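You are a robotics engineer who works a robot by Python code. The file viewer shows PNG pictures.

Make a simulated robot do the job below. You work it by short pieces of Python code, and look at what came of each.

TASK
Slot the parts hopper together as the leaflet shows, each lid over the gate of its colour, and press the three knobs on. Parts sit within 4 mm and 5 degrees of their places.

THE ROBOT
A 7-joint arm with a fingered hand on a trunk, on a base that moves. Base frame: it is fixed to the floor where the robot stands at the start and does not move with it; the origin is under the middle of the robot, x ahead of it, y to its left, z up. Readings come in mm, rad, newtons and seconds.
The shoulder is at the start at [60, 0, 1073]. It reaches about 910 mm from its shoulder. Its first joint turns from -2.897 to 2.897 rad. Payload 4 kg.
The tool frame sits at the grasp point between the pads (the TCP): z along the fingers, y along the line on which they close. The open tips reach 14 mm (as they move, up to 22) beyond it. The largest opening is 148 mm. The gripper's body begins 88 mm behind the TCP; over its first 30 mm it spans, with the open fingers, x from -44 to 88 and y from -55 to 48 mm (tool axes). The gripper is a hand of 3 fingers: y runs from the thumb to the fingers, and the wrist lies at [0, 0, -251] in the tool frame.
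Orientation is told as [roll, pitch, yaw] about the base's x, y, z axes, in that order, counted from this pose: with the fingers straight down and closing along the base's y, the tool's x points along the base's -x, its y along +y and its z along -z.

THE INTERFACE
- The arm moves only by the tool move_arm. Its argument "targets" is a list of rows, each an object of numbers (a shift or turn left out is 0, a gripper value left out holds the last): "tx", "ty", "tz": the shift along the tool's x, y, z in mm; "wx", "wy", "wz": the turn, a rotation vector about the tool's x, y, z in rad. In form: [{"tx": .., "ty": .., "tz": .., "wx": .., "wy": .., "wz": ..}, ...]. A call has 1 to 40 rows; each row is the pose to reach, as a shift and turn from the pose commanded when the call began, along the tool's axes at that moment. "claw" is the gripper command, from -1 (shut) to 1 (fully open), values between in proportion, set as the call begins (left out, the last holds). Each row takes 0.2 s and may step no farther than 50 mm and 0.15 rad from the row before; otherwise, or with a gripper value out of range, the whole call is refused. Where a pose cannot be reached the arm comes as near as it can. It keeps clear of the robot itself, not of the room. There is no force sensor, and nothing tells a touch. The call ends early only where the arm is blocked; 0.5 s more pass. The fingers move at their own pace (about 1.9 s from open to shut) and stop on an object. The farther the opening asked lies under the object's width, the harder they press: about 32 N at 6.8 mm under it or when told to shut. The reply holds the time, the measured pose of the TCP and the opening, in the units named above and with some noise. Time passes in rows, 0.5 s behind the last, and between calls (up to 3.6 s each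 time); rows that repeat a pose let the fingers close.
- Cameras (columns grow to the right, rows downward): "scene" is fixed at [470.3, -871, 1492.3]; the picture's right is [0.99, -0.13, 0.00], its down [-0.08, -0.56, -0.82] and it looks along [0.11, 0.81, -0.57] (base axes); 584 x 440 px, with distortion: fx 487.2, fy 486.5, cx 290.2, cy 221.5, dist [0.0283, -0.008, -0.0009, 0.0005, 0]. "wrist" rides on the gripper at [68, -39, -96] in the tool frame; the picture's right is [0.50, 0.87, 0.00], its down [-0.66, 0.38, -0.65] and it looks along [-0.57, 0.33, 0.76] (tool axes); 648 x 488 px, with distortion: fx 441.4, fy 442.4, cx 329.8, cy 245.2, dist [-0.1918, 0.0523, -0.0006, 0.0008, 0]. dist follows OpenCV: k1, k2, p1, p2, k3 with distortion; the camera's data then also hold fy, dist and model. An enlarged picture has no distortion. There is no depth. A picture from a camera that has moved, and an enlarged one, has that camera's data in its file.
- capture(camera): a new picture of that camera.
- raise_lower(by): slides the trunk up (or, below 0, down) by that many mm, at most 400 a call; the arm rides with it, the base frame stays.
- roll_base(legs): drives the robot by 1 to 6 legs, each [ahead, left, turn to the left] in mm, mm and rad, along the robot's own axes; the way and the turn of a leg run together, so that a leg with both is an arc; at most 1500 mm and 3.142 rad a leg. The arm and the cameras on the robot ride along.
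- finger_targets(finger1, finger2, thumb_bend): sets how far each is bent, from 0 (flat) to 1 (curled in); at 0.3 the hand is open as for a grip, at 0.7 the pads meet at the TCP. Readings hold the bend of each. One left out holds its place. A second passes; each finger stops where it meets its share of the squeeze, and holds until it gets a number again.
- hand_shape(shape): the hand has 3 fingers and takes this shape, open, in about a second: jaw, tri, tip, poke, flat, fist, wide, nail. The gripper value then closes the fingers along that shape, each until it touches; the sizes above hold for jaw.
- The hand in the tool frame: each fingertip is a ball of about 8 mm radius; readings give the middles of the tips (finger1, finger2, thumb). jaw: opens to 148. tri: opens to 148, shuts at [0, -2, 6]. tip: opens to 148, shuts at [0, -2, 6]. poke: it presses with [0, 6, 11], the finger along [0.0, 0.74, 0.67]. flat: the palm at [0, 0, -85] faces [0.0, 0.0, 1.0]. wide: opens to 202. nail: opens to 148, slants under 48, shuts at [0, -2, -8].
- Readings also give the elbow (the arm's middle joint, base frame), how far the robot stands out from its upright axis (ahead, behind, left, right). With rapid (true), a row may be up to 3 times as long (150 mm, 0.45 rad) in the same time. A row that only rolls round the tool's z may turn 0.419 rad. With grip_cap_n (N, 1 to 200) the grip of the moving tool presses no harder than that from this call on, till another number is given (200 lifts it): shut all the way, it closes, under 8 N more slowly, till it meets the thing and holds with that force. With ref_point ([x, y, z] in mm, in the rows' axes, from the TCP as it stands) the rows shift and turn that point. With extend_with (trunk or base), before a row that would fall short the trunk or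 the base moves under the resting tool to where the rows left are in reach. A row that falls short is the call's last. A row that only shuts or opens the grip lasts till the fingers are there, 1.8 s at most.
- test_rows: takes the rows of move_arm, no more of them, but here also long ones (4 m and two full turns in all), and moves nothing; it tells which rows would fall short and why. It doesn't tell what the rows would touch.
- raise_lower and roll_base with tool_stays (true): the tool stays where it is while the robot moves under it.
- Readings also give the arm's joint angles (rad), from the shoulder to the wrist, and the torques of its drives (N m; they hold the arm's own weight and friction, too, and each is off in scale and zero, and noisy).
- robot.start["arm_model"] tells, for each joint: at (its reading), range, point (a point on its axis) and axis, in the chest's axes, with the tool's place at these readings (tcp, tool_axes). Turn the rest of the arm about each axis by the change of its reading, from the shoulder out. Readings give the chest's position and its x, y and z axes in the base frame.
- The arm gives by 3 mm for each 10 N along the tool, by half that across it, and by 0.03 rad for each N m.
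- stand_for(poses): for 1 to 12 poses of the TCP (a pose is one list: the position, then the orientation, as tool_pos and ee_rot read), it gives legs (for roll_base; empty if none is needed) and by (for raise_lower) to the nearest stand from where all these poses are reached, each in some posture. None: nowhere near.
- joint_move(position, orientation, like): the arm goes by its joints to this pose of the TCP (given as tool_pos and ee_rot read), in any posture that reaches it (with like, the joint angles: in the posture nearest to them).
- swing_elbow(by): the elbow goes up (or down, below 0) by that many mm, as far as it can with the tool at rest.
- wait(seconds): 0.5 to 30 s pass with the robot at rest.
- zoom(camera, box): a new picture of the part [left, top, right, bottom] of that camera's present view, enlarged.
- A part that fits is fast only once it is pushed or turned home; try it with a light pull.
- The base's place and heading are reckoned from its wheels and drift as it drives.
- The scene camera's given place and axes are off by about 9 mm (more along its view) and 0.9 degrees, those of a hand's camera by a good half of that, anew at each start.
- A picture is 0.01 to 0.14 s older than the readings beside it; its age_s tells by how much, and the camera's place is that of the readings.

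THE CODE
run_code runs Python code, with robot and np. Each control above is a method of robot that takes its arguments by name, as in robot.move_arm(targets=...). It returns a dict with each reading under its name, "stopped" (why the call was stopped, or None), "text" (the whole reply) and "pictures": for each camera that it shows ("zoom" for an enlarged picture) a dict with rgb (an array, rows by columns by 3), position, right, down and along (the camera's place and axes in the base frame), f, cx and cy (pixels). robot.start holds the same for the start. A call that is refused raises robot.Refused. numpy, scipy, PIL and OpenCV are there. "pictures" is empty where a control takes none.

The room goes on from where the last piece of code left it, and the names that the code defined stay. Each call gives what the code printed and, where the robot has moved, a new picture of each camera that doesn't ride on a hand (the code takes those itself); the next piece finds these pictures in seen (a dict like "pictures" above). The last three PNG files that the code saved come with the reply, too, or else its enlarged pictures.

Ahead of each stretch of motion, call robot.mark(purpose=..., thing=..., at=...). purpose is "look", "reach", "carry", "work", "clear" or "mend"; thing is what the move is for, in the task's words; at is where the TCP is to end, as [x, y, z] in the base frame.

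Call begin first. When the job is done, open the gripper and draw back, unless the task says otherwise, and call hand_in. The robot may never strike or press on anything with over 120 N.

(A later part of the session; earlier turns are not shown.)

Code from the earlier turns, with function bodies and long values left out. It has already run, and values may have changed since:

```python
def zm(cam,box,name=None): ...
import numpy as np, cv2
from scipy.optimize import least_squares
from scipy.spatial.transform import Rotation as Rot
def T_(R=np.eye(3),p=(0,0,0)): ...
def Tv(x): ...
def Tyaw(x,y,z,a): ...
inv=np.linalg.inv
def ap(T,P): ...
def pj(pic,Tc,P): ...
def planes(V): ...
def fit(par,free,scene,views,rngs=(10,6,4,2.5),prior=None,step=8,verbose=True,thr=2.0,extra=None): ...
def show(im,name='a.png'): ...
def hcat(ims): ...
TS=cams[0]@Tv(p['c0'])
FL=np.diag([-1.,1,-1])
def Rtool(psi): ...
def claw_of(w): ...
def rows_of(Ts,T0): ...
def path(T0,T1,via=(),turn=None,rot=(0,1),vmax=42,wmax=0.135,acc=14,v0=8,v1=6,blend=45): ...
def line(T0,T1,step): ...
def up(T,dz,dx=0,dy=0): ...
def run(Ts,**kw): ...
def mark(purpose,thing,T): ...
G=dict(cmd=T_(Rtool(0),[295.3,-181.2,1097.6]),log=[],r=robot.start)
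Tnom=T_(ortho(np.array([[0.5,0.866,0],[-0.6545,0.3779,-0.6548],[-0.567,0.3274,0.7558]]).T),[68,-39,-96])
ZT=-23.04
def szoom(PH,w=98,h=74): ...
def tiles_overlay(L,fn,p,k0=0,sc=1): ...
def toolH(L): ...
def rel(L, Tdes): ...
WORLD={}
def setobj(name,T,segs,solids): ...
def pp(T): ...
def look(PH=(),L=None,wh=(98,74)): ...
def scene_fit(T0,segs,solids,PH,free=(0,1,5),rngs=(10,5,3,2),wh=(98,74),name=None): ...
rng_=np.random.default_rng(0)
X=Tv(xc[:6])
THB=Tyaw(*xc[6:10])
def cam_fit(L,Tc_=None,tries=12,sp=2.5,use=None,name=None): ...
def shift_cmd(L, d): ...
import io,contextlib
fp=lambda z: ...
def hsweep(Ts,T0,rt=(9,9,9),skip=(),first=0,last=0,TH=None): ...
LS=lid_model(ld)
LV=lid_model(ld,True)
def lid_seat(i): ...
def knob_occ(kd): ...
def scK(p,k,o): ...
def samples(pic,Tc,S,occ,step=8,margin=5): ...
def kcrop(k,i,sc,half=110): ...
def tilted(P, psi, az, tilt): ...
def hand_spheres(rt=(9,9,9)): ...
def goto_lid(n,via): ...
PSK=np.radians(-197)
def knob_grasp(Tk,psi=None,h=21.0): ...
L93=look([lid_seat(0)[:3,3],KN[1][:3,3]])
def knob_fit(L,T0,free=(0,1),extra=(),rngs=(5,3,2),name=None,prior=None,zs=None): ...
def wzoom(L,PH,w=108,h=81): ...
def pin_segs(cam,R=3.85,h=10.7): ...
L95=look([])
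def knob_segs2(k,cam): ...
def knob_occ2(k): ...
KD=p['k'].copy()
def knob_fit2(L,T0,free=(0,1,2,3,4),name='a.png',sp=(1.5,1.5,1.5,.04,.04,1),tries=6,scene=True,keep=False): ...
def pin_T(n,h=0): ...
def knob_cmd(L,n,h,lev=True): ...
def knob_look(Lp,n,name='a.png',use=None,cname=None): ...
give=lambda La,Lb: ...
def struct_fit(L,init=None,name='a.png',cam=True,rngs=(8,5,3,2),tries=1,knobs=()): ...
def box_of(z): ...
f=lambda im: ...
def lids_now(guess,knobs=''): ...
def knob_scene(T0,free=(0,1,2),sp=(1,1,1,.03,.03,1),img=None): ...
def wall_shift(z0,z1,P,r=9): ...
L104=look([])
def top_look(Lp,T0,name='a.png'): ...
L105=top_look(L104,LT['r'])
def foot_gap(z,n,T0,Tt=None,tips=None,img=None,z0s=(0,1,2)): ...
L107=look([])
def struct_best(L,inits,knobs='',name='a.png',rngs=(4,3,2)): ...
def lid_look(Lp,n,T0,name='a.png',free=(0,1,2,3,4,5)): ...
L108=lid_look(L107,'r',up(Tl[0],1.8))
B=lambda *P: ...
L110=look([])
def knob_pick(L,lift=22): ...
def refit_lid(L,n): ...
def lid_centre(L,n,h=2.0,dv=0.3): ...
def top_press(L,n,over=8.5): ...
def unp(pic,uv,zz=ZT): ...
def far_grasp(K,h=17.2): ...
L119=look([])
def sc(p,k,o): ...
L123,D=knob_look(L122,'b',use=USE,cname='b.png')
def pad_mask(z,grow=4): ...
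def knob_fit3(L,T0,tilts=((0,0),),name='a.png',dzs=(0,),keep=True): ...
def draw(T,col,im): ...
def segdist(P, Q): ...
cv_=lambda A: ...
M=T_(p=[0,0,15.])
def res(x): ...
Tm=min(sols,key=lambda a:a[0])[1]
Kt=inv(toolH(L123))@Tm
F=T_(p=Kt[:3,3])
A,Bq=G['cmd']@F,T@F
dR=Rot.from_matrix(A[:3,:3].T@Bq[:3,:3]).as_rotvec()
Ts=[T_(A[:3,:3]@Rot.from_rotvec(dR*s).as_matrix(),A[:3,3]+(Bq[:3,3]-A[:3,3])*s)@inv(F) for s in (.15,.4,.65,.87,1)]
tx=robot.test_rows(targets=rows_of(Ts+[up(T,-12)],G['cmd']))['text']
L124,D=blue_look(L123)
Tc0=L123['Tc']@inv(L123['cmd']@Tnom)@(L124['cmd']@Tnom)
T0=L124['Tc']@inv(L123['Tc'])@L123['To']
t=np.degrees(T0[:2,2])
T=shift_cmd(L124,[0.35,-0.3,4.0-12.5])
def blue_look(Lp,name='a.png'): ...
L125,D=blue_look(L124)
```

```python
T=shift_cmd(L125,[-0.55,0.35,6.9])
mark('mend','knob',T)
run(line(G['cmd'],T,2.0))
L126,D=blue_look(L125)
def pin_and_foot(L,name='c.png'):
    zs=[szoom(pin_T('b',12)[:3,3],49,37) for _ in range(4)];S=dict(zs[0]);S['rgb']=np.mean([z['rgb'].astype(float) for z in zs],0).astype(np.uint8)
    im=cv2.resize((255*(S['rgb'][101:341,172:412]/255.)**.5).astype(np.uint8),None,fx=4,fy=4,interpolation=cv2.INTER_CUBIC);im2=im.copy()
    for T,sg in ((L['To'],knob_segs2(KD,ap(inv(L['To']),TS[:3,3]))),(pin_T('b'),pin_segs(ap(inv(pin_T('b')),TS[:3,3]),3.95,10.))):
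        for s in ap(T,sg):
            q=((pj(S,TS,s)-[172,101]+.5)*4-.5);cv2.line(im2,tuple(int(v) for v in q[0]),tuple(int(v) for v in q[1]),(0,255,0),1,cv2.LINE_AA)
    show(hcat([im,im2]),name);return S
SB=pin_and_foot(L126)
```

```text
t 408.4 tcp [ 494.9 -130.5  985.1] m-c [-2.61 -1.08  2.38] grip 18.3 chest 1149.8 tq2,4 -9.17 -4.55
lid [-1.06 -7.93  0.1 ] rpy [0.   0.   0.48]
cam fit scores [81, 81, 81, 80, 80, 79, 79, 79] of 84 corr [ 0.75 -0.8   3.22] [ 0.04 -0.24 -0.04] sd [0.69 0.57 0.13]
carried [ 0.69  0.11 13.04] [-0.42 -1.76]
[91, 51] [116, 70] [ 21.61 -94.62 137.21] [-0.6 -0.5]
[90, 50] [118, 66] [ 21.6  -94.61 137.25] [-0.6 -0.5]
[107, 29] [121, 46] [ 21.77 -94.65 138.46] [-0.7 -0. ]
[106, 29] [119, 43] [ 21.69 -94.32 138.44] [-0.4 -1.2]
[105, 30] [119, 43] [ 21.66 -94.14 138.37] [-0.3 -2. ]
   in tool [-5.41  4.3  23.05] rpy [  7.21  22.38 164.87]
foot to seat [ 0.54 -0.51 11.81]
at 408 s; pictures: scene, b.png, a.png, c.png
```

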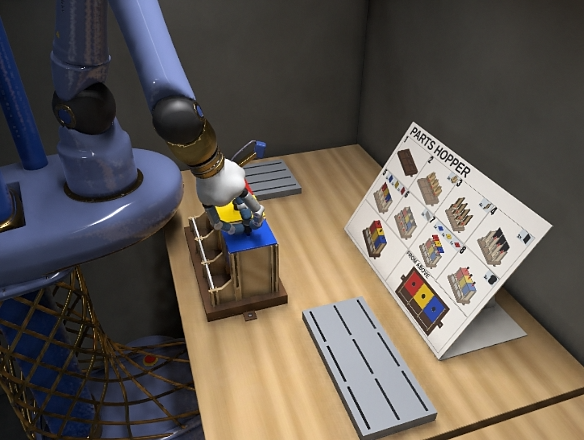

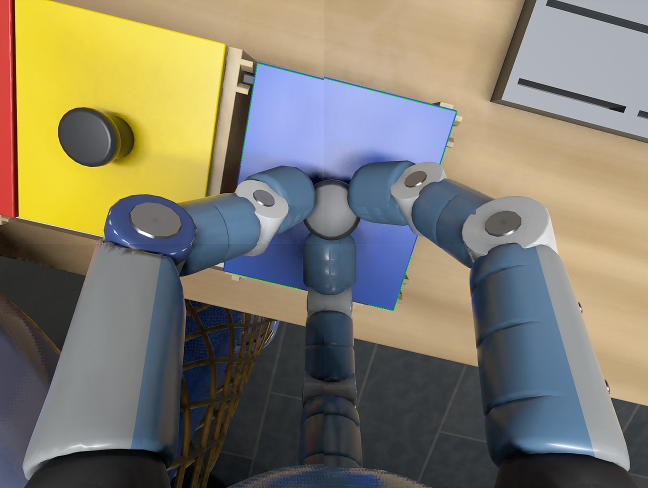

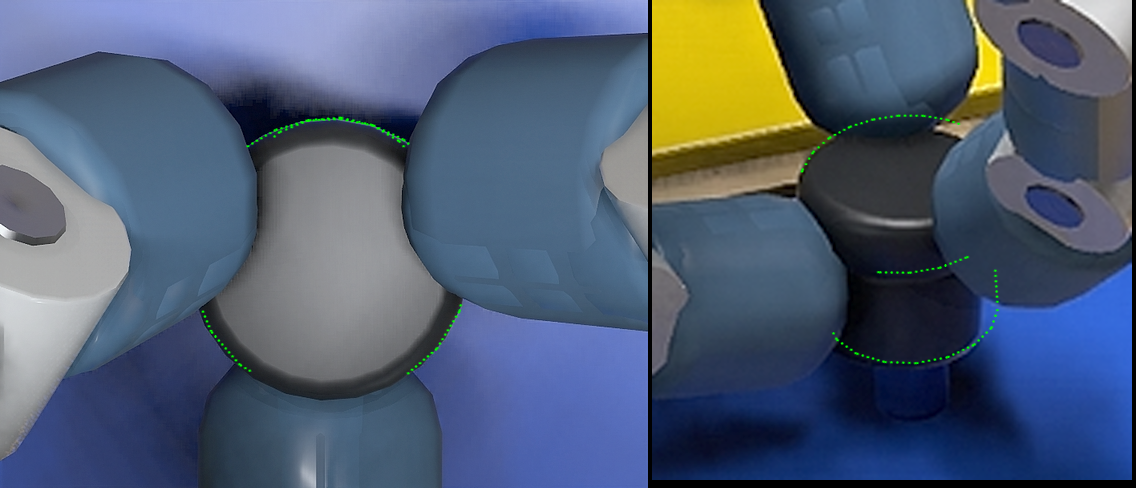

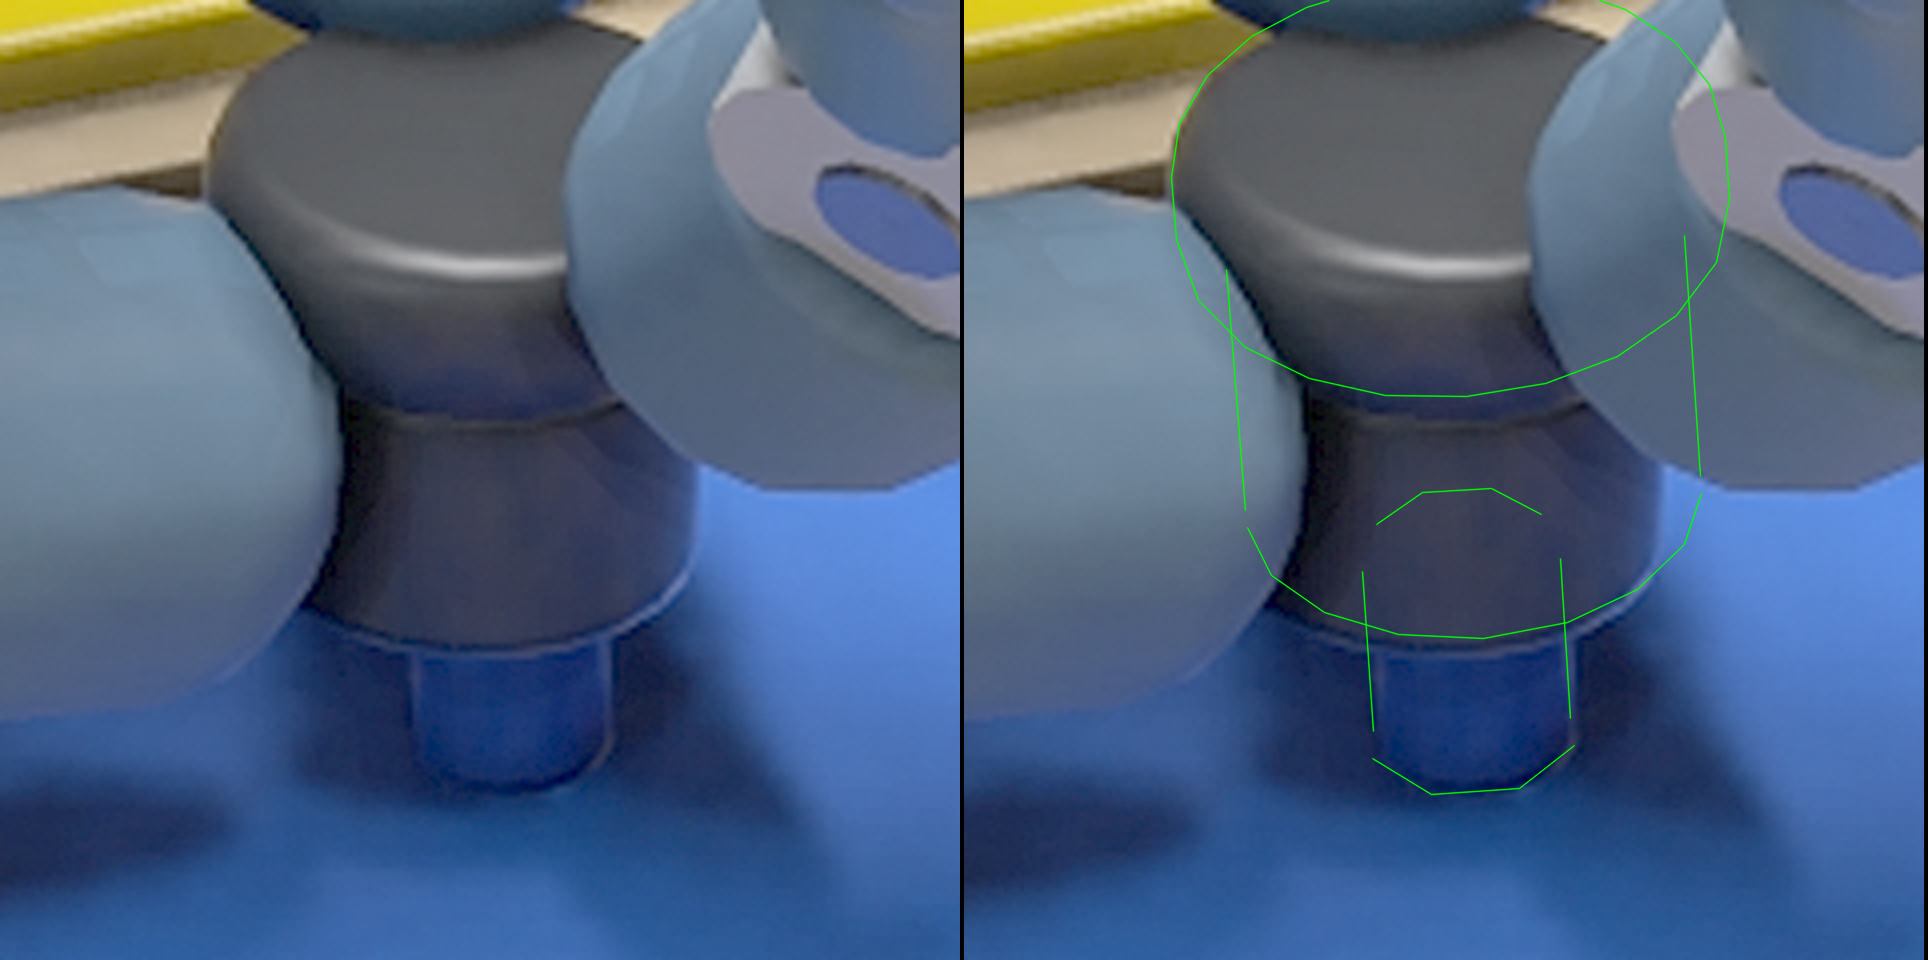

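```python
SA=SB
Pcap=cv_([(207,180),(213,140),(240,90),(280,48),(312,30),(590,22),(640,42),(390,412),(450,421),(520,422),(580,412),(615,400)])
Pst=cv_([(300,606),(360,638),(430,652),(500,656),(570,648),(630,627),(675,592),(695,550),(697,500),(698,470)])
Pw=np.array([(202,310),(220,343),(250,372),(410,372),(445,336),(462,305),(330,118),(290,124),(260,140),(370,123),(400,141)],float)
Lq=L126;Tb=Tyaw(*(ap(Lq['To'],[0,0,15])-[0,0,15]),0);w=Lq['kz'][0]
def res(x):
    T=Tb@M@Tv(np.r_[x,0])@inv(M);out=[]
    S=ap(T,knob_segs2(KD,ap(inv(T),TS[:3,3])));Q=pj(SA,TS,S.reshape(-1,3)).reshape(-1,2,2)
    out+=list(segdist(Pcap,Q[10:])/6.26/.12)+list(segdist(Pst,Q[:10])/6.26/.12)
    S=ap(T,knob_segs2(KD,ap(inv(T),Lq['Tc'][:3,3])));Q=pj(w,Lq['Tc'],S.reshape(-1,3)).reshape(-1,2,2)
    out+=list(segdist(Pw,Q[10:])/12.5/.3);return np.array(out)
s=least_squares(res,[0,0,-.8,0,.08],x_scale=[1,1,1,.05,.05]);Tm=Tb@M@Tv(np.r_[s.x,0])@inv(M)
print(round(s.cost,1),'foot to seat',Tm[:3,3]-pin_T('b')[:3,3],np.degrees(Tm[:2,2]).round(1),'in tool',pp(inv(toolH(Lq))@Tm@T_(FL)))
print('tips over lid',[(ap(toolH(Lq),np.array(t,float))-pin_T('b')[:3,3]).round(1) for t in Lq['r']['fingertips']])
print('tips in knob',[ap(inv(Tm)@toolH(Lq),np.array(t,float)).round(1) for t in Lq['r']['fingertips']])
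```

```text
11.6 foot to seat [-1.06 -0.08 10.8 ] [ 4.3 -2.3] in tool [-7.31  4.51 23.39] rpy [  5.75  27.31 165.53]
tips over lid [array([ 10.4, -12.4,  33.6]), array([-13.1,  -4.3,  24.7]), array([ 3.2, 13.5, 34.4])]
tips in knob [array([  9.7, -11.4,  24.1]), array([-13.1,  -3.7,  13.1]), array([ 2.5, 14.5, 23.3])]
at 408 s; pictures: none, as the robot has not moved
```

```python
L126['To']=Tm
c=G['cmd'].copy();dH=np.array([-25.,-6,0.7-10.8])
T=shift_cmd(L126,dH);Ta=shift_cmd(L126,[-1,0,3.2]);Tb_=shift_cmd(L126,[dH[0],dH[1],2.0])
Ts=path(c,T,via=[Ta[:3,3],Tb_[:3,3]],vmax=6,acc=2,v0=2,v1=1.5,blend=4)
print(len(Ts),[(ap(inv(THB),t[:3,3])-ap(inv(THB),c[:3,3])).round(1).tolist() for t in Ts])
tx=robot.test_rows(targets=rows_of(Ts,G['cmd']))['text'];assert tx.startswith('every row'),tx
mark('mend','knob',T);run(Ts)
L127=look([]);Tc0=L126['Tc']@inv(L126['cmd']@Tnom)@(L127['cmd']@Tnom)
cam_fit(L127,Tc_=Tc0,tries=24,sp=1.5,use=['lidb'],name='b.png')
T0=L127['Tc']@inv(L126['Tc'])@L126['To'];print('carried',T0[:3,3]-pin_T('b')[:3,3],np.degrees(T0[:2,2]));t=np.degrees(T0[:2,2])
knob_fit3(L127,T0,tilts=[(t[0]+a,t[1]+b) for a in (-2,0,2,4) for b in (0,2)],dzs=(-.8,0,.8))
print('foot to pin',L127['To'][:3,3]-pin_T('b')[:3,3])
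```

```text
8 [[-1.5, -0.2, 2.4], [-6.1, -1.3, 2.9], [-11.8, -2.7, 2.7], [-17.5, -4.1, 2.4], [-23.1, -5.5, 1.7], [-25.0, -6.0, -3.3], [-25.0, -6.0, -7.7], [-25.0, -6.0, -10.1]]
t 410.6 tcp [ 471.3 -142.2  973.4] m-c [-2.77 -2.21  0.78] grip 11.5 chest 1149.8 tq2,4 -9.44 -3.89
cam fit scores [71, 71, 71, 70, 70, 62, 52, 52] of 72 corr [-1.84  1.59  1.04] [ 0.09  0.11 -0.54] sd [0.74 0.57 0.24]
carried [-28.04  -4.99   0.38] [ 4.26 -2.3 ]
<string>:102: RuntimeWarning: invalid value encountered in divide
[5, 9] [7, 12] [  -6.52 -100.09  125.89] [3.2 0.2]
[3, 10] [5, 13] [ -6.47 -99.53 125.5 ] [3.3 0.1]
[5, 8] [6, 11] [ -6.63 -98.73 126.04] [ 4.2 -3.1]
[5, 8] [6, 13] [ -5.52 -99.87 124.96] [-0.2 -3.1]
[3, 9] [5, 16] [ -8.25 -99.74 125.87] [10.1  0.7]
   in tool [-6.57  5.32 23.35] rpy [  8.49  26.18 166.07]
foot to pin [-27.58  -5.97   0.48]
at 411 s; pictures: scene, b.png, a.png
```

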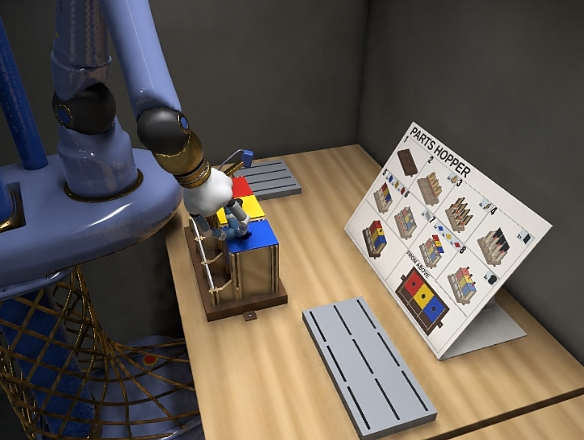

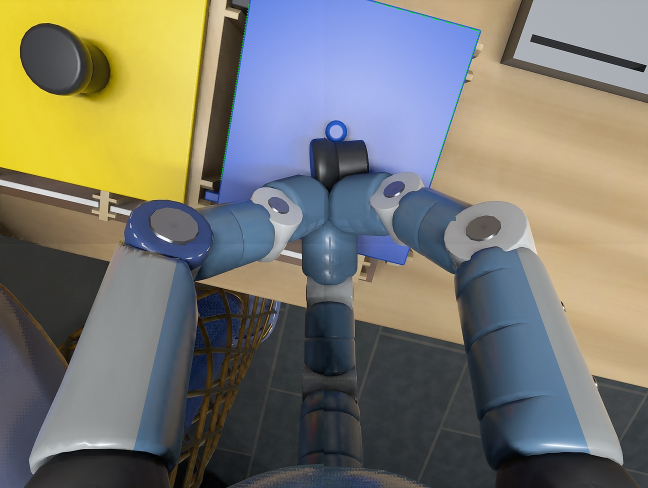

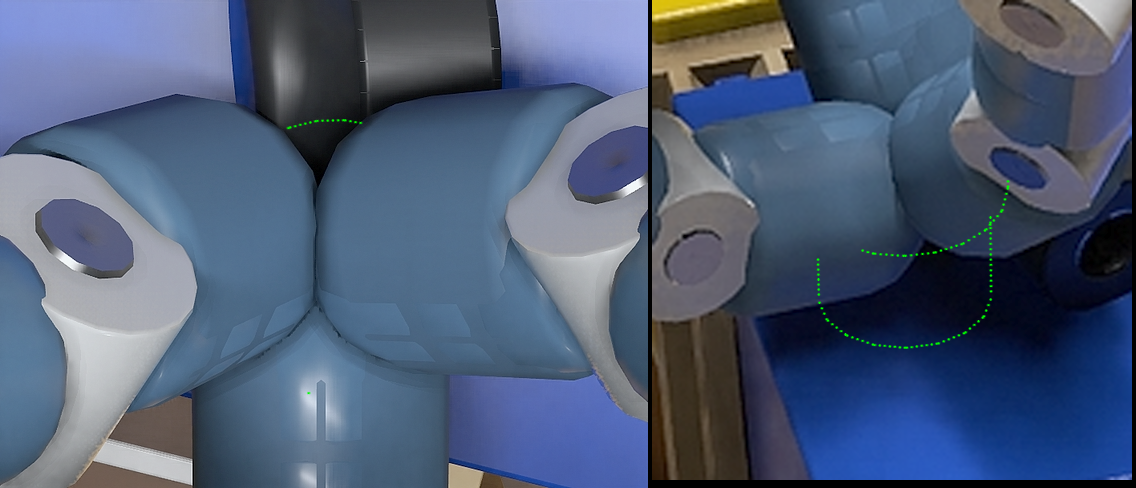

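```python
L128=look([]);cam_fit(L128,Tc_=L127['Tc'],tries=12,sp=.7,use=['lidb'])
w=zm('wrist',[260,95,422,217]);s=szoom(pin_T('b',9)[:3,3]+[-12,0,0],66,50)
show(hcat([w['rgb'],(255*(s['rgb']/255.)**.55).astype(np.uint8)]),'a.png')
print(L128['r']['text'][:260]);W128,S128=w,s
```

```text
cam fit scores [72, 72, 72, 71, 71, 70, 70, 70] of 73 corr [0.07 0.23 0.06] [ 0.08 -0.01 -0.05] sd [0.67 0.52 0.22]
clock: 410.6
tool_pos: [471.3, -142.2, 973.4]
ee_rot: [-0.247, 0.348, 2.992]
grip_width: 11.5
shape: jaw
bend: [0.71, 0.71, 0.67]
fingertips: [[6.9, 3.7, 1.6], [-6.0, 3.6, 3.3], [0.1, -8.8, 3.5]]
joint angles: [0.939, 0.255, -0.407, 2.396, 0.911, 0.684, -0.073
at 411 s; pictures: a.png
```

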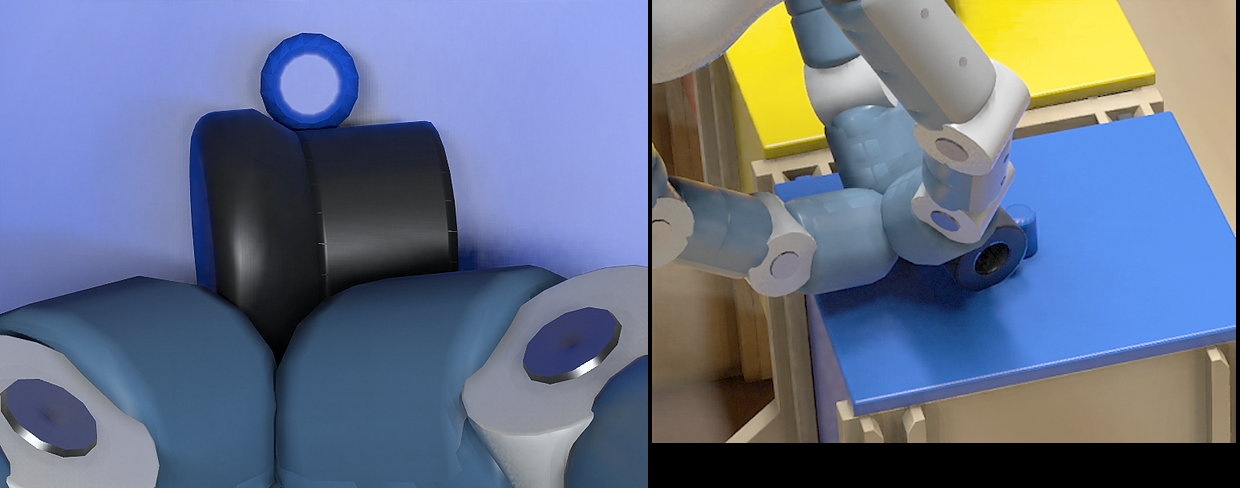

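```python
def ring(R,z,n=48):
    t=np.linspace(0,2*np.pi,n+1);P=np.stack([R*np.cos(t),R*np.sin(t),z+0*t],-1);return np.stack([P[:-1],P[1:]],1)
def prof(k=None):
    rs,rc,zb,zt,ro,rob=KD;a=np.linspace(-np.pi/2,0,5)
    cap=[(rc-rob+rob*np.cos(t),zb+rob+rob*np.sin(t)) for t in a]+[(rc-ro+ro*np.cos(t),zt-ro+ro*np.sin(t)) for t in a+np.pi/2]
    return [(rs,0),(rs,zb)],cap
def hullsegs(pic,C,T,pr):
    P=np.concatenate([ring(R,z)[:,0] for R,z in pr]);q=pj(pic,C,ap(T,P));h=q[cv2.convexHull(q.astype(np.float32),returnPoints=False)[:,0]];return np.stack([h,np.roll(h,-1,0)],1)
def pseg(pic,C,T,S): return pj(pic,C,ap(T,S).reshape(-1,3)).reshape(-1,2,2)
def lying(x):  # foot centre x,y,z ; axis azimuth, elevation
    return T_(Rot.from_euler('ZY',[x[3],np.pi/2-x[4]]).as_matrix(),x[:3])
def drawk(pic,C,T,g=1.):
    im=(255*(pic['rgb']/255.)**g).astype(np.uint8).copy()
    for Q in (hullsegs(pic,C,T,prof()[0]),hullsegs(pic,C,T,prof()[1]),pseg(pic,C,T,ring(9.06,0)),pseg(pic,C,T,ring(4.2,0))):
        for a,b in Q: cv2.line(im,tuple(int(v*16) for v in a),tuple(int(v*16) for v in b),(0,255,0),1,cv2.LINE_AA,4)
    return im
Pc=np.array([(190,160),(193,132),(203,114),(225,110),(250,109),(191,220),(196,275)],float);Ps=np.array([(330,128),(380,124),(425,121),(441,140),(451,180),(457,225),(459,255)],float)
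Pf=np.array([(1025,243),(1019,267),(1000,285),(975,291),(1017,225)],float)-[652,0];Ph=np.array([(993-652,259.)])
def res(x):
    T=lying(x);C=L128['Tc']
    return np.r_[segdist(Pc,hullsegs(W128,C,T,prof()[1]))/2,segdist(Ps,hullsegs(W128,C,T,prof()[0]))/2,segdist(Pf,pseg(S128,TS,T,ring(9.06,0)))/1.5,(pj(S128,TS,T[:3,3][None])-Ph).ravel()/1.]
pb=pin_T('b')[:3,3];best=min([least_squares(res,np.r_[pb+[-10,-14,9.],np.radians(a),np.radians(e)],x_scale=[1,1,1,.05,.05]) for a in (100,115) for e in (-20,7,20)],key=lambda s:s.cost)
KL=lying(best.x);print(round(best.cost,1),'foot to pin base',best.x[:3]-pb,'axis az,el',np.degrees(best.x[3:]))
def kdist(P,T):
    q=ap(inv(T),P);r,z=np.hypot(q[0],q[1]),q[2]
    return min(np.hypot(max(r-9.06,0),max(-z,z-12.4,0)),np.hypot(max(r-9.2,0),max(14.1-z,z-17.1,0))-1.7)
for t in L128['r']['fingertips']:
    P=ap(toolH(L128),np.array(t,float));print((P-pb).round(1),'gap %.1f'%(kdist(P,KL)-8))
print('lowest points',[round(float(ap(KL,ring(R,z)[:,0])[:,2].min()-pb[2]),1) for R,z in ((9.06,0),(10.92,14.1),(10.92,17.1))],'pin gap',min(kdist(pb+[0,0,h],KL) for h in range(10))-3.95)
show(hcat([drawk(W128,L128['Tc'],KL),drawk(S128,TS,KL,.55)]),'a.png')
```

```text
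100.2 foot to pin base [ -7.7  -13.48   8.67] axis az,el [111.38 -10.35]
[-23.8 -11.4  25.2] gap 5.6
[-34.6  -7.2  19.3] gap 7.4
[-26.2   2.7  24.1] gap 3.4
lowest points [-0.2, -4.6, -5.1] pin gap -0.9266107096312419
at 411 s; pictures: a.png
```

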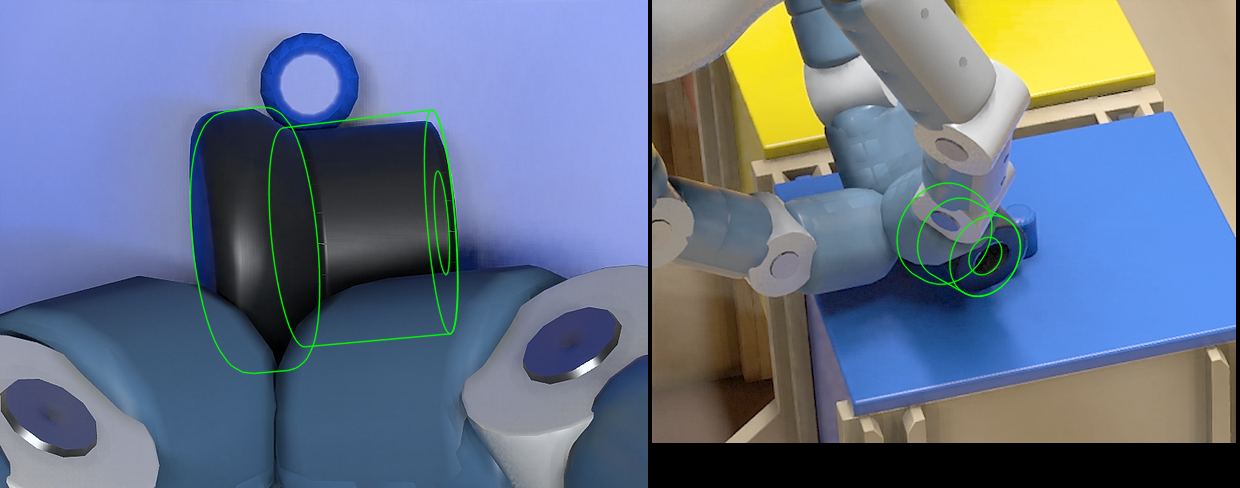

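```python
EL=np.arctan((10.92-9.06)/14.3)
def lying2(x,zl=None): return lying(np.r_[x[0],x[1],(pb[2] if zl is None else zl)+9.06*np.cos(EL),x[2],EL])
r0=res
s=least_squares(lambda x:r0(np.r_[x[0],x[1],pb[2]+9.0,x[2],EL]),np.r_[pb[:2]+[-8,-14],np.radians(110)],x_scale=[1,1,.05],loss='soft_l1');KL=lying2(s.x)
print(round(s.cost,1),s.x[:2]-pb[:2],np.degrees(s.x[2]),'cap middle',ap(KL,[0,0,15.6])-pb,'pin in knob',ap(inv(KL),pb+[0,0,9]),'lid centre',pb)
for t in L128['r']['fingertips']:
    P=ap(toolH(L128),np.array(t,float));print((P-pb).round(1),'gap %.1f'%(kdist(P,KL)-8))
show(hcat([drawk(W128,L128['Tc'],KL),drawk(S128,TS,KL,.55)]),'a.png')
for Lx in (L93,L95,L104,L107,L105,L108,L110,L119): print(Lx['r']['bend'],Lx['r']['grip_width'],Lx['r']['fingertips'])
```

```text
50.8 [ -8.42 -13.05] 109.27794446485882 cap middle [-13.53   1.56  11.  ] pin in knob [  1.21 -12.25   9.46] lid centre [ 21.06 -94.12 125.41]
[-23.8 -11.4  25.2] gap 3.0
[-34.6  -7.2  19.3] gap 5.3
[-26.2   2.7  24.1] gap -0.3
[0.3, 0.31, 0.32] 141.2 [[70.1, 40.0, 5.1], [-70.1, 40.1, 6.4], [-0.1, -80.2, 6.1]]
[0.58, 0.59, 0.58] 44.3 [[26.8, 14.6, 6.1], [-26.1, 15.3, 5.3], [0.1, -30.1, 6.4]]
[0.63, 0.63, 0.63] 25.5 [[18.5, 10.7, 5.5], [-17.9, 10.2, 5.7], [0.5, -21.1, 5.9]]
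[0.59, 0.59, 0.59] 38.9 [[24.0, 13.5, 6.0], [-24.1, 14.4, 6.3], [0.5, -28.2, 5.9]]
[0.7, 0.7, 0.7] 0.0 [[5.9, 3.9, 5.9], [-6.1, 4.5, 6.3], [0.1, -5.8, 6.4]]
[0.65, 0.65, 0.65] 17.3 [[15.3, 8.6, 5.2], [-13.6, 8.3, 5.6], [0.1, -17.3, 6.4]]
[0.58, 0.58, 0.58] 43.8 [[26.1, 14.2, 6.5], [-25.9, 14.8, 6.3], [-0.1, -29.5, 6.2]]
[0.61, 0.6, 0.6] 35.0 [[22.3, 13.8, 6.0], [-23.0, 13.0, 6.7], [0.1, -24.5, 5.8]]
at 411 s; pictures: a.png
```

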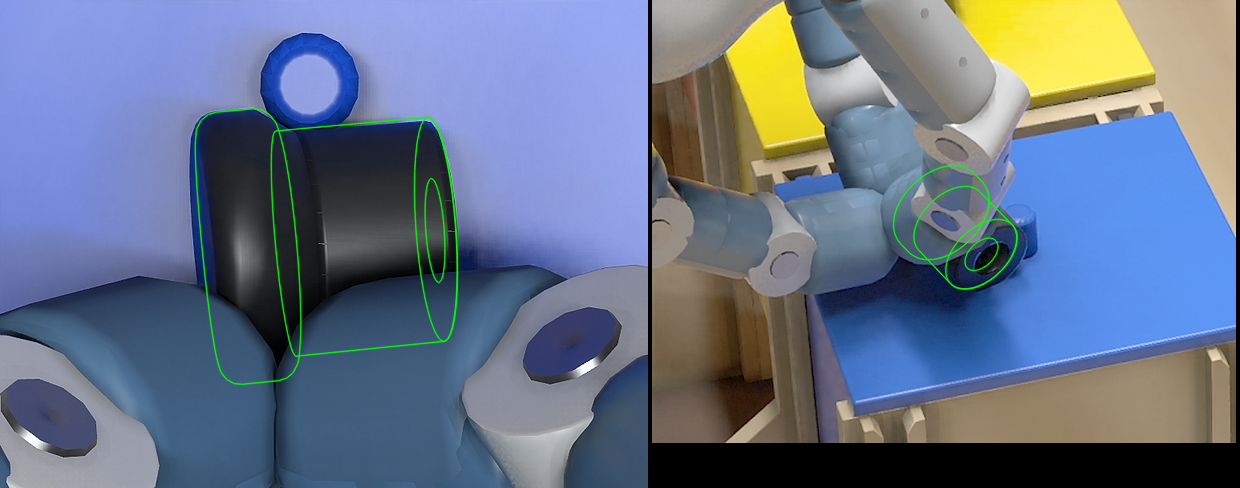

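```python
C0=L128['Tc'];print('pin top predicted',pj(W128,C0,np.array([pb+[0,0,10.],pb+[0,0,8.8]])),'seen (310,85) (309.5,81)','scale',W128['f']/np.linalg.norm(C0[:3,3]-pb-[0,0,9]))
print('scene pin top',pj(S128,TS,np.array([pb+[0,0,10.]]))+[652,0],'seen about (1021,212)')
Pj=np.array([(303,140),(311,165),(319,212),(324,245),(327,290)],float);Pt=np.array([(200,165),(206,200),(211,240),(216,280)],float)
Pp=np.array([(309.5+48.5*np.cos(t),81+48.5*np.sin(t)) for t in np.linspace(-3.6,1.0,9)])
def res(x):
    T=lying(x[:5]);C=C0.copy();C[:3,3]+=x[5:8]
    return np.r_[segdist(Pc,hullsegs(W128,C,T,prof()[1]))/2,segdist(Ps,hullsegs(W128,C,T,prof()[0]))/2,segdist(Pj,pseg(W128,C,T,ring(9.2,12.0)))/3,segdist(Pt,pseg(W128,C,T,ring(9.4,18.8)))/5,
      segdist(Pf,pseg(S128,TS,T,ring(9.06,0)))/1.5,(pj(S128,TS,T[:3,3][None])-Ph).ravel()/1.,segdist(Pp,pseg(W128,C,pin_T('b'),ring(3.98,8.6)))/1.5,x[5:8]/.7]
ss=[least_squares(res,np.r_[pb+[-8,-13,9.],np.radians(a),np.radians(e),0,0,0],x_scale=[1,1,1,.05,.05,1,1,1],loss='soft_l1') for a in (105,112) for e in (7,15,25)]
for s in ss: print(round(s.cost,1),s.x[:3]-pb,np.degrees(s.x[3:5]),s.x[5:])
s=min(ss,key=lambda s:s.cost);KL=lying(s.x[:5]);C=C0.copy();C[:3,3]+=s.x[5:]
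print('lowest points',[round(float(ap(KL,ring(R,z)[:,0])[:,2].min()-pb[2]),1) for R,z in ((9.06,0),(10.92,14.1),(10.92,17.1))])
for t in L128['r']['fingertips']:
    P=ap(C@inv(C0)@toolH(L128),np.array(t,float));print((P-pb).round(1),'gap %.1f'%(kdist(P,KL)-8))
show(hcat([drawk(W128,C,KL),drawk(S128,TS,KL,.55)]),'a.png')
```

```text
pin top predicted [[307.03  86.09]
 [307.24  86.01]] seen (310,85) (309.5,81) scale 11.870197891969072
scene pin top [[1004.02  208.41]] seen about (1021,212)
65.9 [ -8.71 -12.7    7.13] [109.    11.65] [-0.16  0.08  0.1 ]
65.9 [ -8.77 -12.73   7.09] [108.73  11.81] [-0.16  0.08  0.24]
65.9 [ -8.71 -12.7    7.13] [109.    11.65] [-0.16  0.08  0.1 ]
65.9 [ -8.62 -12.68   7.07] [109.42  11.7 ] [-0.16  0.08  0.2 ]
65.9 [ -8.71 -12.7    7.13] [109.    11.65] [-0.16  0.08  0.1 ]
65.9 [ -8.77 -12.73   7.09] [108.73  11.81] [-0.16  0.08  0.24]
lowest points [-1.7, -0.7, -0.1]
[-23.9 -11.3  25.3] gap 3.4
[-34.7  -7.1  19.4] gap 5.7
[-26.4   2.8  24.2] gap 0.5
at 411 s; pictures: a.png
```

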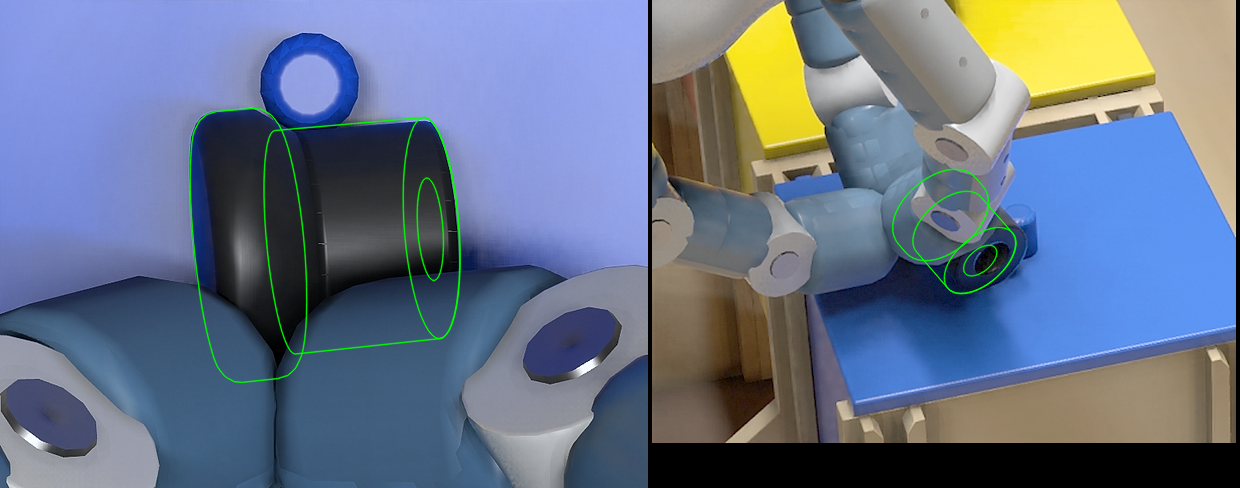

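```python
o=WORLD.pop('lidb');Tl=scene_fit(up(o['T'],0,3.6,0),LS,LV,[o['T'][:3,3]],free=(0,1,5),rngs=(6,4,2),name='b.png');setobj('lidb',Tl,LS,LV);print(pp(inv(lid_seat(2))@Tl))
cam_fit(L128,Tc_=Tl@inv(o['T'])@C0,tries=16,sp=.7,use=['lidb']);C0=L128['Tc'];pb=pin_T('b')[:3,3]
print('against the reading',pp(inv(inv(THB)@L128['Tr']@X)@C0))
ss=[least_squares(res,np.r_[pb+[-8,-13,9.],np.radians(a),np.radians(e),0,0,0],x_scale=[1,1,1,.05,.05,1,1,1],loss='soft_l1') for a in (105,112) for e in (7,15)]
s=min(ss,key=lambda s:s.cost);print(round(s.cost,1),s.x[:3]-pb,np.degrees(s.x[3:5]),s.x[5:]);KL=lying(s.x[:5]);C=C0.copy();C[:3,3]+=s.x[5:]
print('lowest points',[round(float(ap(KL,ring(R,z)[:,0])[:,2].min()-pb[2]),1) for R,z in ((9.06,0),(10.92,14.1),(10.92,17.1))])
for t in L128['r']['fingertips']:
    P=ap(C@inv(C0)@toolH(L128),np.array(t,float));print((P-pb).round(1),'gap %.1f'%(kdist(P,KL)-8))
show(hcat([drawk(W128,C,KL),drawk(S128,TS,KL,.55)]),'a.png')
```

```text
fit: ['102/122 in, med 0.28']
scene fit [ 23.42 -95.85 125.41] rpy [ 0.    0.   -0.11] moved [-1.25 -1.73  0.  ]
[ 1.3  -9.66  0.1 ] rpy [ 0.    0.   -0.11]
cam fit scores [72, 72, 72, 72, 72, 72, 72, 70] of 73 corr [0.08 0.13 0.05] [ 0.05 -0.02 -0.01] sd [0.67 0.51 0.22]
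against the reading [ 0.31 -1.17 -1.23] rpy [ 0.1  -0.1  -0.28]
33.7 [ -9.1  -12.65   8.15] [107.63  11.35] [-0.2   0.1   0.32]
lowest points [-0.7, 0.2, 0.8]
[-24.1 -11.   25.5] gap 3.0
[-34.9  -6.7  19.6] gap 5.4
[-26.4   3.1  24.4] gap -0.1
at 411 s; pictures: b.png, a.png
```

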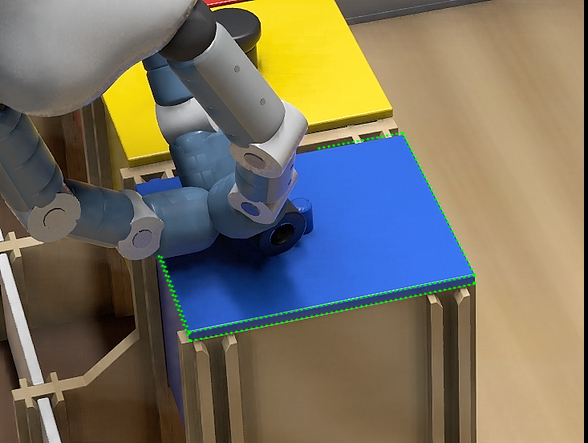

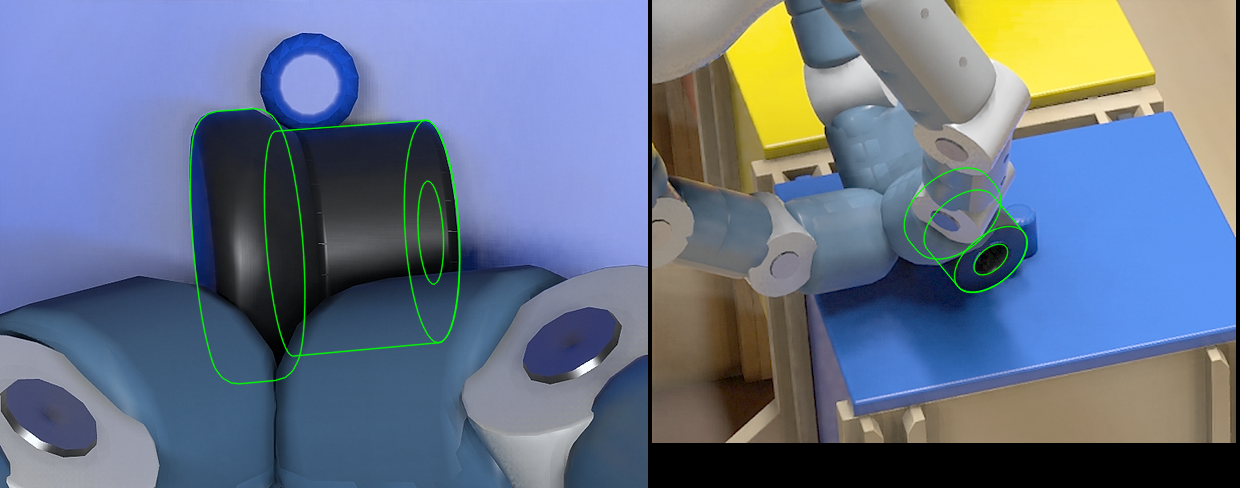

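```python
for n in ('rackW','rackP','leaflet','base'):
    S=WORLD[n]['S'].reshape(-1,3)
    if len(S): print(n,S.min(0).round(0),S.max(0).round(0))
zt=szoom([20,-280,ZT],250,188);im=zt['rgb'].copy()
for u in range(-150,151,50):
    for v in range(-400,-149,50):
        q=pj(zt,TS,np.array([[u,v,ZT]]))[0];cv2.circle(im,(int(q[0]),int(q[1])),2,(255,0,0),-1);cv2.putText(im,'%d,%d'%(u,v),(int(q[0])+3,int(q[1])),0,.33,(0,0,160),1)
show(im,'a.png')
def lean_y(P,psi,a,pin=(0,10.9,5.8)):
    """tool whose pinch point stands at P (hopper frame), wrist leaning by a toward the fingers' side"""
    return tilted(np.array(P,float),psi,psi+np.pi/2,a)@T_(p=-np.array(pin,float))
c=G['cmd']
for P in ([30,-260],[20,-240]):
  for fa in (-170,-150,-130):
    ps=np.radians(fa-90);Pp=[P[0],P[1],ZT+11]
    Tup=THB@tilted(pb+[-20,0,50],PSK,0,0);Te=THB@tilted(np.array(Pp)+[0,0,6],np.radians(fa+72.4-192.4),0,0)
    seq=[Tup,up(Te,190),Te,THB@lean_y(np.array(Pp)+[0,0,25],ps,0),THB@lean_y(Pp,ps,0)]+[THB@lean_y(np.array(Pp)+[0,0,15],ps,a) for a in (20,45,66)]+[THB@lean_y(np.array(Pp)+[0,0,6],ps,66)]
    print(P,fa,robot.test_rows(targets=rows_of(seq,c))['text'][:200].replace('\n',' '))
```

```text
rackW [ 90. 243.  -5.] [250. 419.  -5.]
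rackP [  96. -471.   -3.] [ 224. -198.   -3.]
base [ -82. -150.  -24.] [ 82. 150.   0.]
[30, -260] -170 every row is in reach fingertips at the last pose, as now bent (base frame): [[539.0, -297.0, 828.0], [535.0, -285.0, 828.0], [542.0, -288.0, 839.0]]
[30, -260] -150 every row is in reach fingertips at the last pose, as now bent (base frame): [[541.0, -296.0, 828.0], [533.0, -286.0, 828.0], [541.0, -286.0, 839.0]]
[30, -260] -130 every row is in reach fingertips at the last pose, as now bent (base frame): [[543.0, -294.0, 828.0], [531.0, -287.0, 828.0], [539.0, -285.0, 839.0]]
[20, -240] -170 every row is in reach fingertips at the last pose, as now bent (base frame): [[526.0, -279.0, 827.0], [521.0, -267.0, 828.0], [529.0, -271.0, 839.0]]
[20, -240] -150 every row is in reach fingertips at the last pose, as now bent (base frame): [[528.0, -278.0, 827.0], [519.0, -268.0, 828.0], [528.0, -269.0, 839.0]]
[20, -240] -130 every row is in reach fingertips at the last pose, as now bent (base frame): [[529.0, -276.0, 827.0], [518.0, -269.0, 828.0], [526.0, -267.0, 839.0]]
at 411 s; pictures: scene, a.png
```

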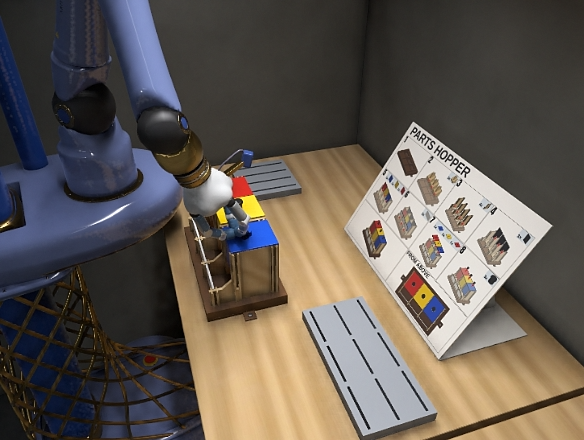

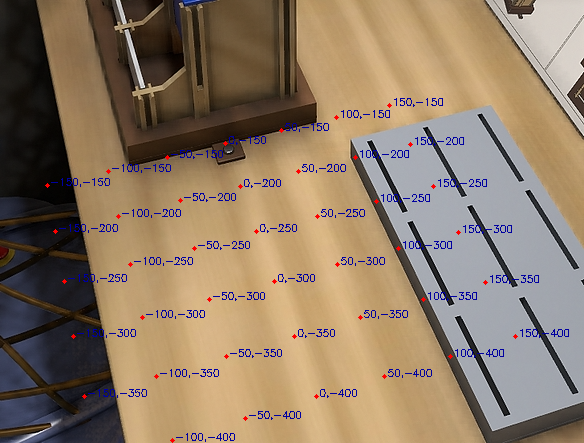

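```python
def end_grasp(K,h=0.):
    """upright tool with thumb on the cap's top and finger 1 on the foot's face"""
    a=np.arctan2(K[1,2],K[0,2]);psi=a-np.radians(300);c=ap(K,[0,0,10.0]);cam=psi+np.radians(210)
    return T_(Rtool(psi),[c[0]-9.4*np.cos(cam),c[1]-9.4*np.sin(cam),K[2,3]-9.0+10.9+5.8+h])
L128['Tc']=C;KL=lying2([KL[0,3],KL[1,3],np.arctan2(KL[1,2],KL[0,2])])
Tg=rel(L128,end_grasp(KL));Tp=up(Tg,25)
mark('mend','knob',Tg)
T1=shift_cmd(L128,[-4,0,6]);run(line(G['cmd'],T1,2.5))
c=G['cmd'][:3,3]
Ts=path(G['cmd'],Tp,via=[c+[0,0,14]],rot=(.1,1),vmax=8,wmax=.09,acc=3,v0=4,v1=3,blend=8)
KLv=[ap(KL,np.concatenate([ring(R,z,16)[:,0] for R,z in pr])) for pr in prof()];setobj('lying',np.eye(4),[],KLv)
print(len(Ts));assert hsweep(Ts,G['cmd'],rt=(26,)*3,first=8)>0
tx=robot.test_rows(targets=rows_of(Ts,G['cmd']))['text'];assert tx.startswith('every row'),tx
run(Ts,claw=claw_of(36),grip_cap_n=9);WORLD.pop('lying')
L129=look([]);cam_fit(L129,tries=20,sp=2,use=['base','lidb','lidy'],name='b.png')
W129=zm('wrist',[250,110,412,232]);S129=szoom(pin_T('b',9)[:3,3]+[-12,0,0],66,50)
show(hcat([drawk(W129,L129['Tc'],KL,.8),drawk(S129,TS,KL,.55)]),'a.png')
```

```text
t 411.8 tcp [ 467.3 -140.7  980.9] m-c [-2.84  0.04  2.28] grip 0.0 chest 1149.9 tq2,4 -8.2 -4.22
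8
   hand clearance [('lying', 8.0), ('lidb', 21.1), ('s3', 26.9)]
t 413.8 tcp [ 480.6 -139.7  991. ] m-c [-2.27 -0.97  2.22] grip 35.2 chest 1148.5 tq2,4 -8.59 -4.82
cam fit scores [96, 94, 93, 85, 83, 82, 81, 76] of 154 corr [ 2.43 -1.18 -1.25] [-0.09  0.23 -0.94] sd [0.44 0.4  0.16]
at 414 s; pictures: scene, b.png, a.png
```

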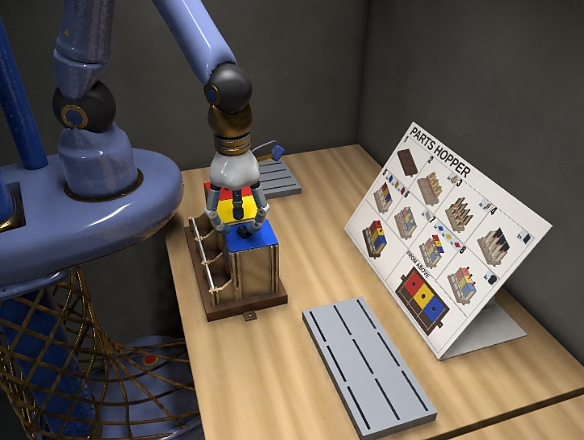

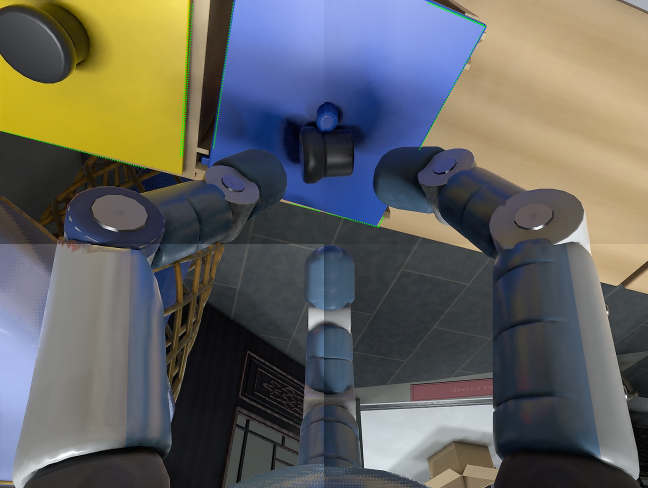

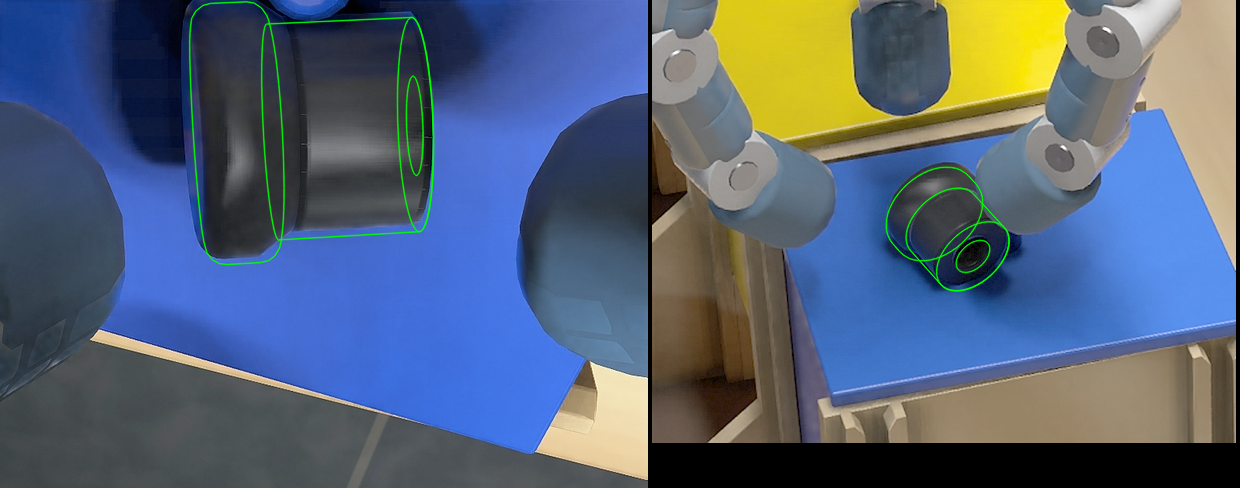

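```python
def sil3(pic,C,T):
    S=[]
    for pr in prof():
        P=ap(T,np.concatenate([ring(R,z,24)[:-0 or None,0] for R,z in pr]));q=pj(pic,C,P);h=P[cv2.convexHull(q.astype(np.float32),returnPoints=False)[:,0]];S.append(np.stack([h,np.roll(h,-1,0)],1))
    return S
def any_fit(L,T0,pics,mk,nfree,sp,name='a.png',tries=10,occ=()):
    """pose of the knob in any attitude; mk(x) gives the pose; pics = [wrist close-up, scene close-up]"""
    Cs=[L['Tc'],TS][:len(pics)];res=[];G['margin']=1
    try:
        for i in range(tries):
            x=rng_.normal(size=nfree)*np.array(sp)*.5*(i>0)
            for rn in ((16,10),(6,4),(3,)):
                loc=[ap(inv(mk(x)),np.concatenate(sil3(z,C,mk(x)))) for z,C in zip(pics,Cs)]
                sc=lambda p,k,o:(Cs[k],ap(mk(p['o']),loc[k]),([planes(ap(mk(p['o']),v)) for v in knob_occ2(KD)]+list(occ)) if o else [])
                p=fit(dict(o=x),['o'],sc,pics,rngs=rn,step=4,prior={'o':(0,np.array(sp)*2)},verbose=False);x=p['o']
            res.append((sum(np.exp(-0.5*(o[2]/1.2)**2).sum() for o in p['_obs']),x,[len(o[0]) for o in p['_obs']]))
    finally: G['margin']=5
    res.sort(key=lambda a:-a[0]);x=res[0][1];T=mk(x);print('scores',[int(a[0]) for a in res[:6]],res[0][2],'x',x.round(3))
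    print('   foot',T[:3,3].round(2),'axis az %.1f el %.1f'%(np.degrees(np.arctan2(T[1,2],T[0,2])),np.degrees(np.arcsin(T[2,2]))))
    if name: show(hcat([drawk(z,C,T,.7) for z,C in zip(pics,Cs)]),name)
    L['To']=T;return T
o=WORLD.pop('lidb');Tl=scene_fit(o['T'],LS,LV,[o['T'][:3,3]],free=(0,1,5),rngs=(8,4,2));setobj('lidb',Tl,LS,LV);pb=pin_T('b')[:3,3];print(pp(inv(lid_seat(2))@Tl))
cam_fit(L129,tries=24,sp=1.5,use=['lidb'],name='b.png')
W129=zm('wrist',[250,95,412,217]);W129['mask']=pad_mask(W129);S129['mask']=pad_mask(S129,2)
x0=np.array([KL[0,3],KL[1,3],np.arctan2(KL[1,2],KL[0,2])])
KL=any_fit(L129,KL,[W129,S129],lambda x:lying2(x0+x),3,(1.5,1.5,.05))
print('to grasp',pp(inv(toolH(L129))@end_grasp(KL)),'pin in knob',ap(inv(KL),pb+[0,0,9]))
```

```text
fit: ['103/130 in, med 0.15']
scene fit [ 24.31 -94.13 125.41] rpy [ 0.   0.  -1.8] moved [0.89 1.72 0.  ]
[ 2.18 -7.94  0.1 ] rpy [ 0.   0.  -1.8]
cam fit scores [74, 74, 74, 74, 74, 74, 71, 70] of 84 corr [ 0.59 -1.03 -0.51] [ 0.11  0.15 -0.29] sd [0.69 0.49 0.16]
scores [133, 133, 132, 130, 130, 130] [144, 87] x [ 0.75  1.28 -0.  ]
   foot [  15.07 -107.23  134.39] axis az 107.5 el 7.4
to grasp [ 0.19 -1.47 24.48] rpy [-0.03 -0.16  0.07] pin in knob [  1.24 -12.74   9.63]
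at 414 s; pictures: b.png, a.png
```

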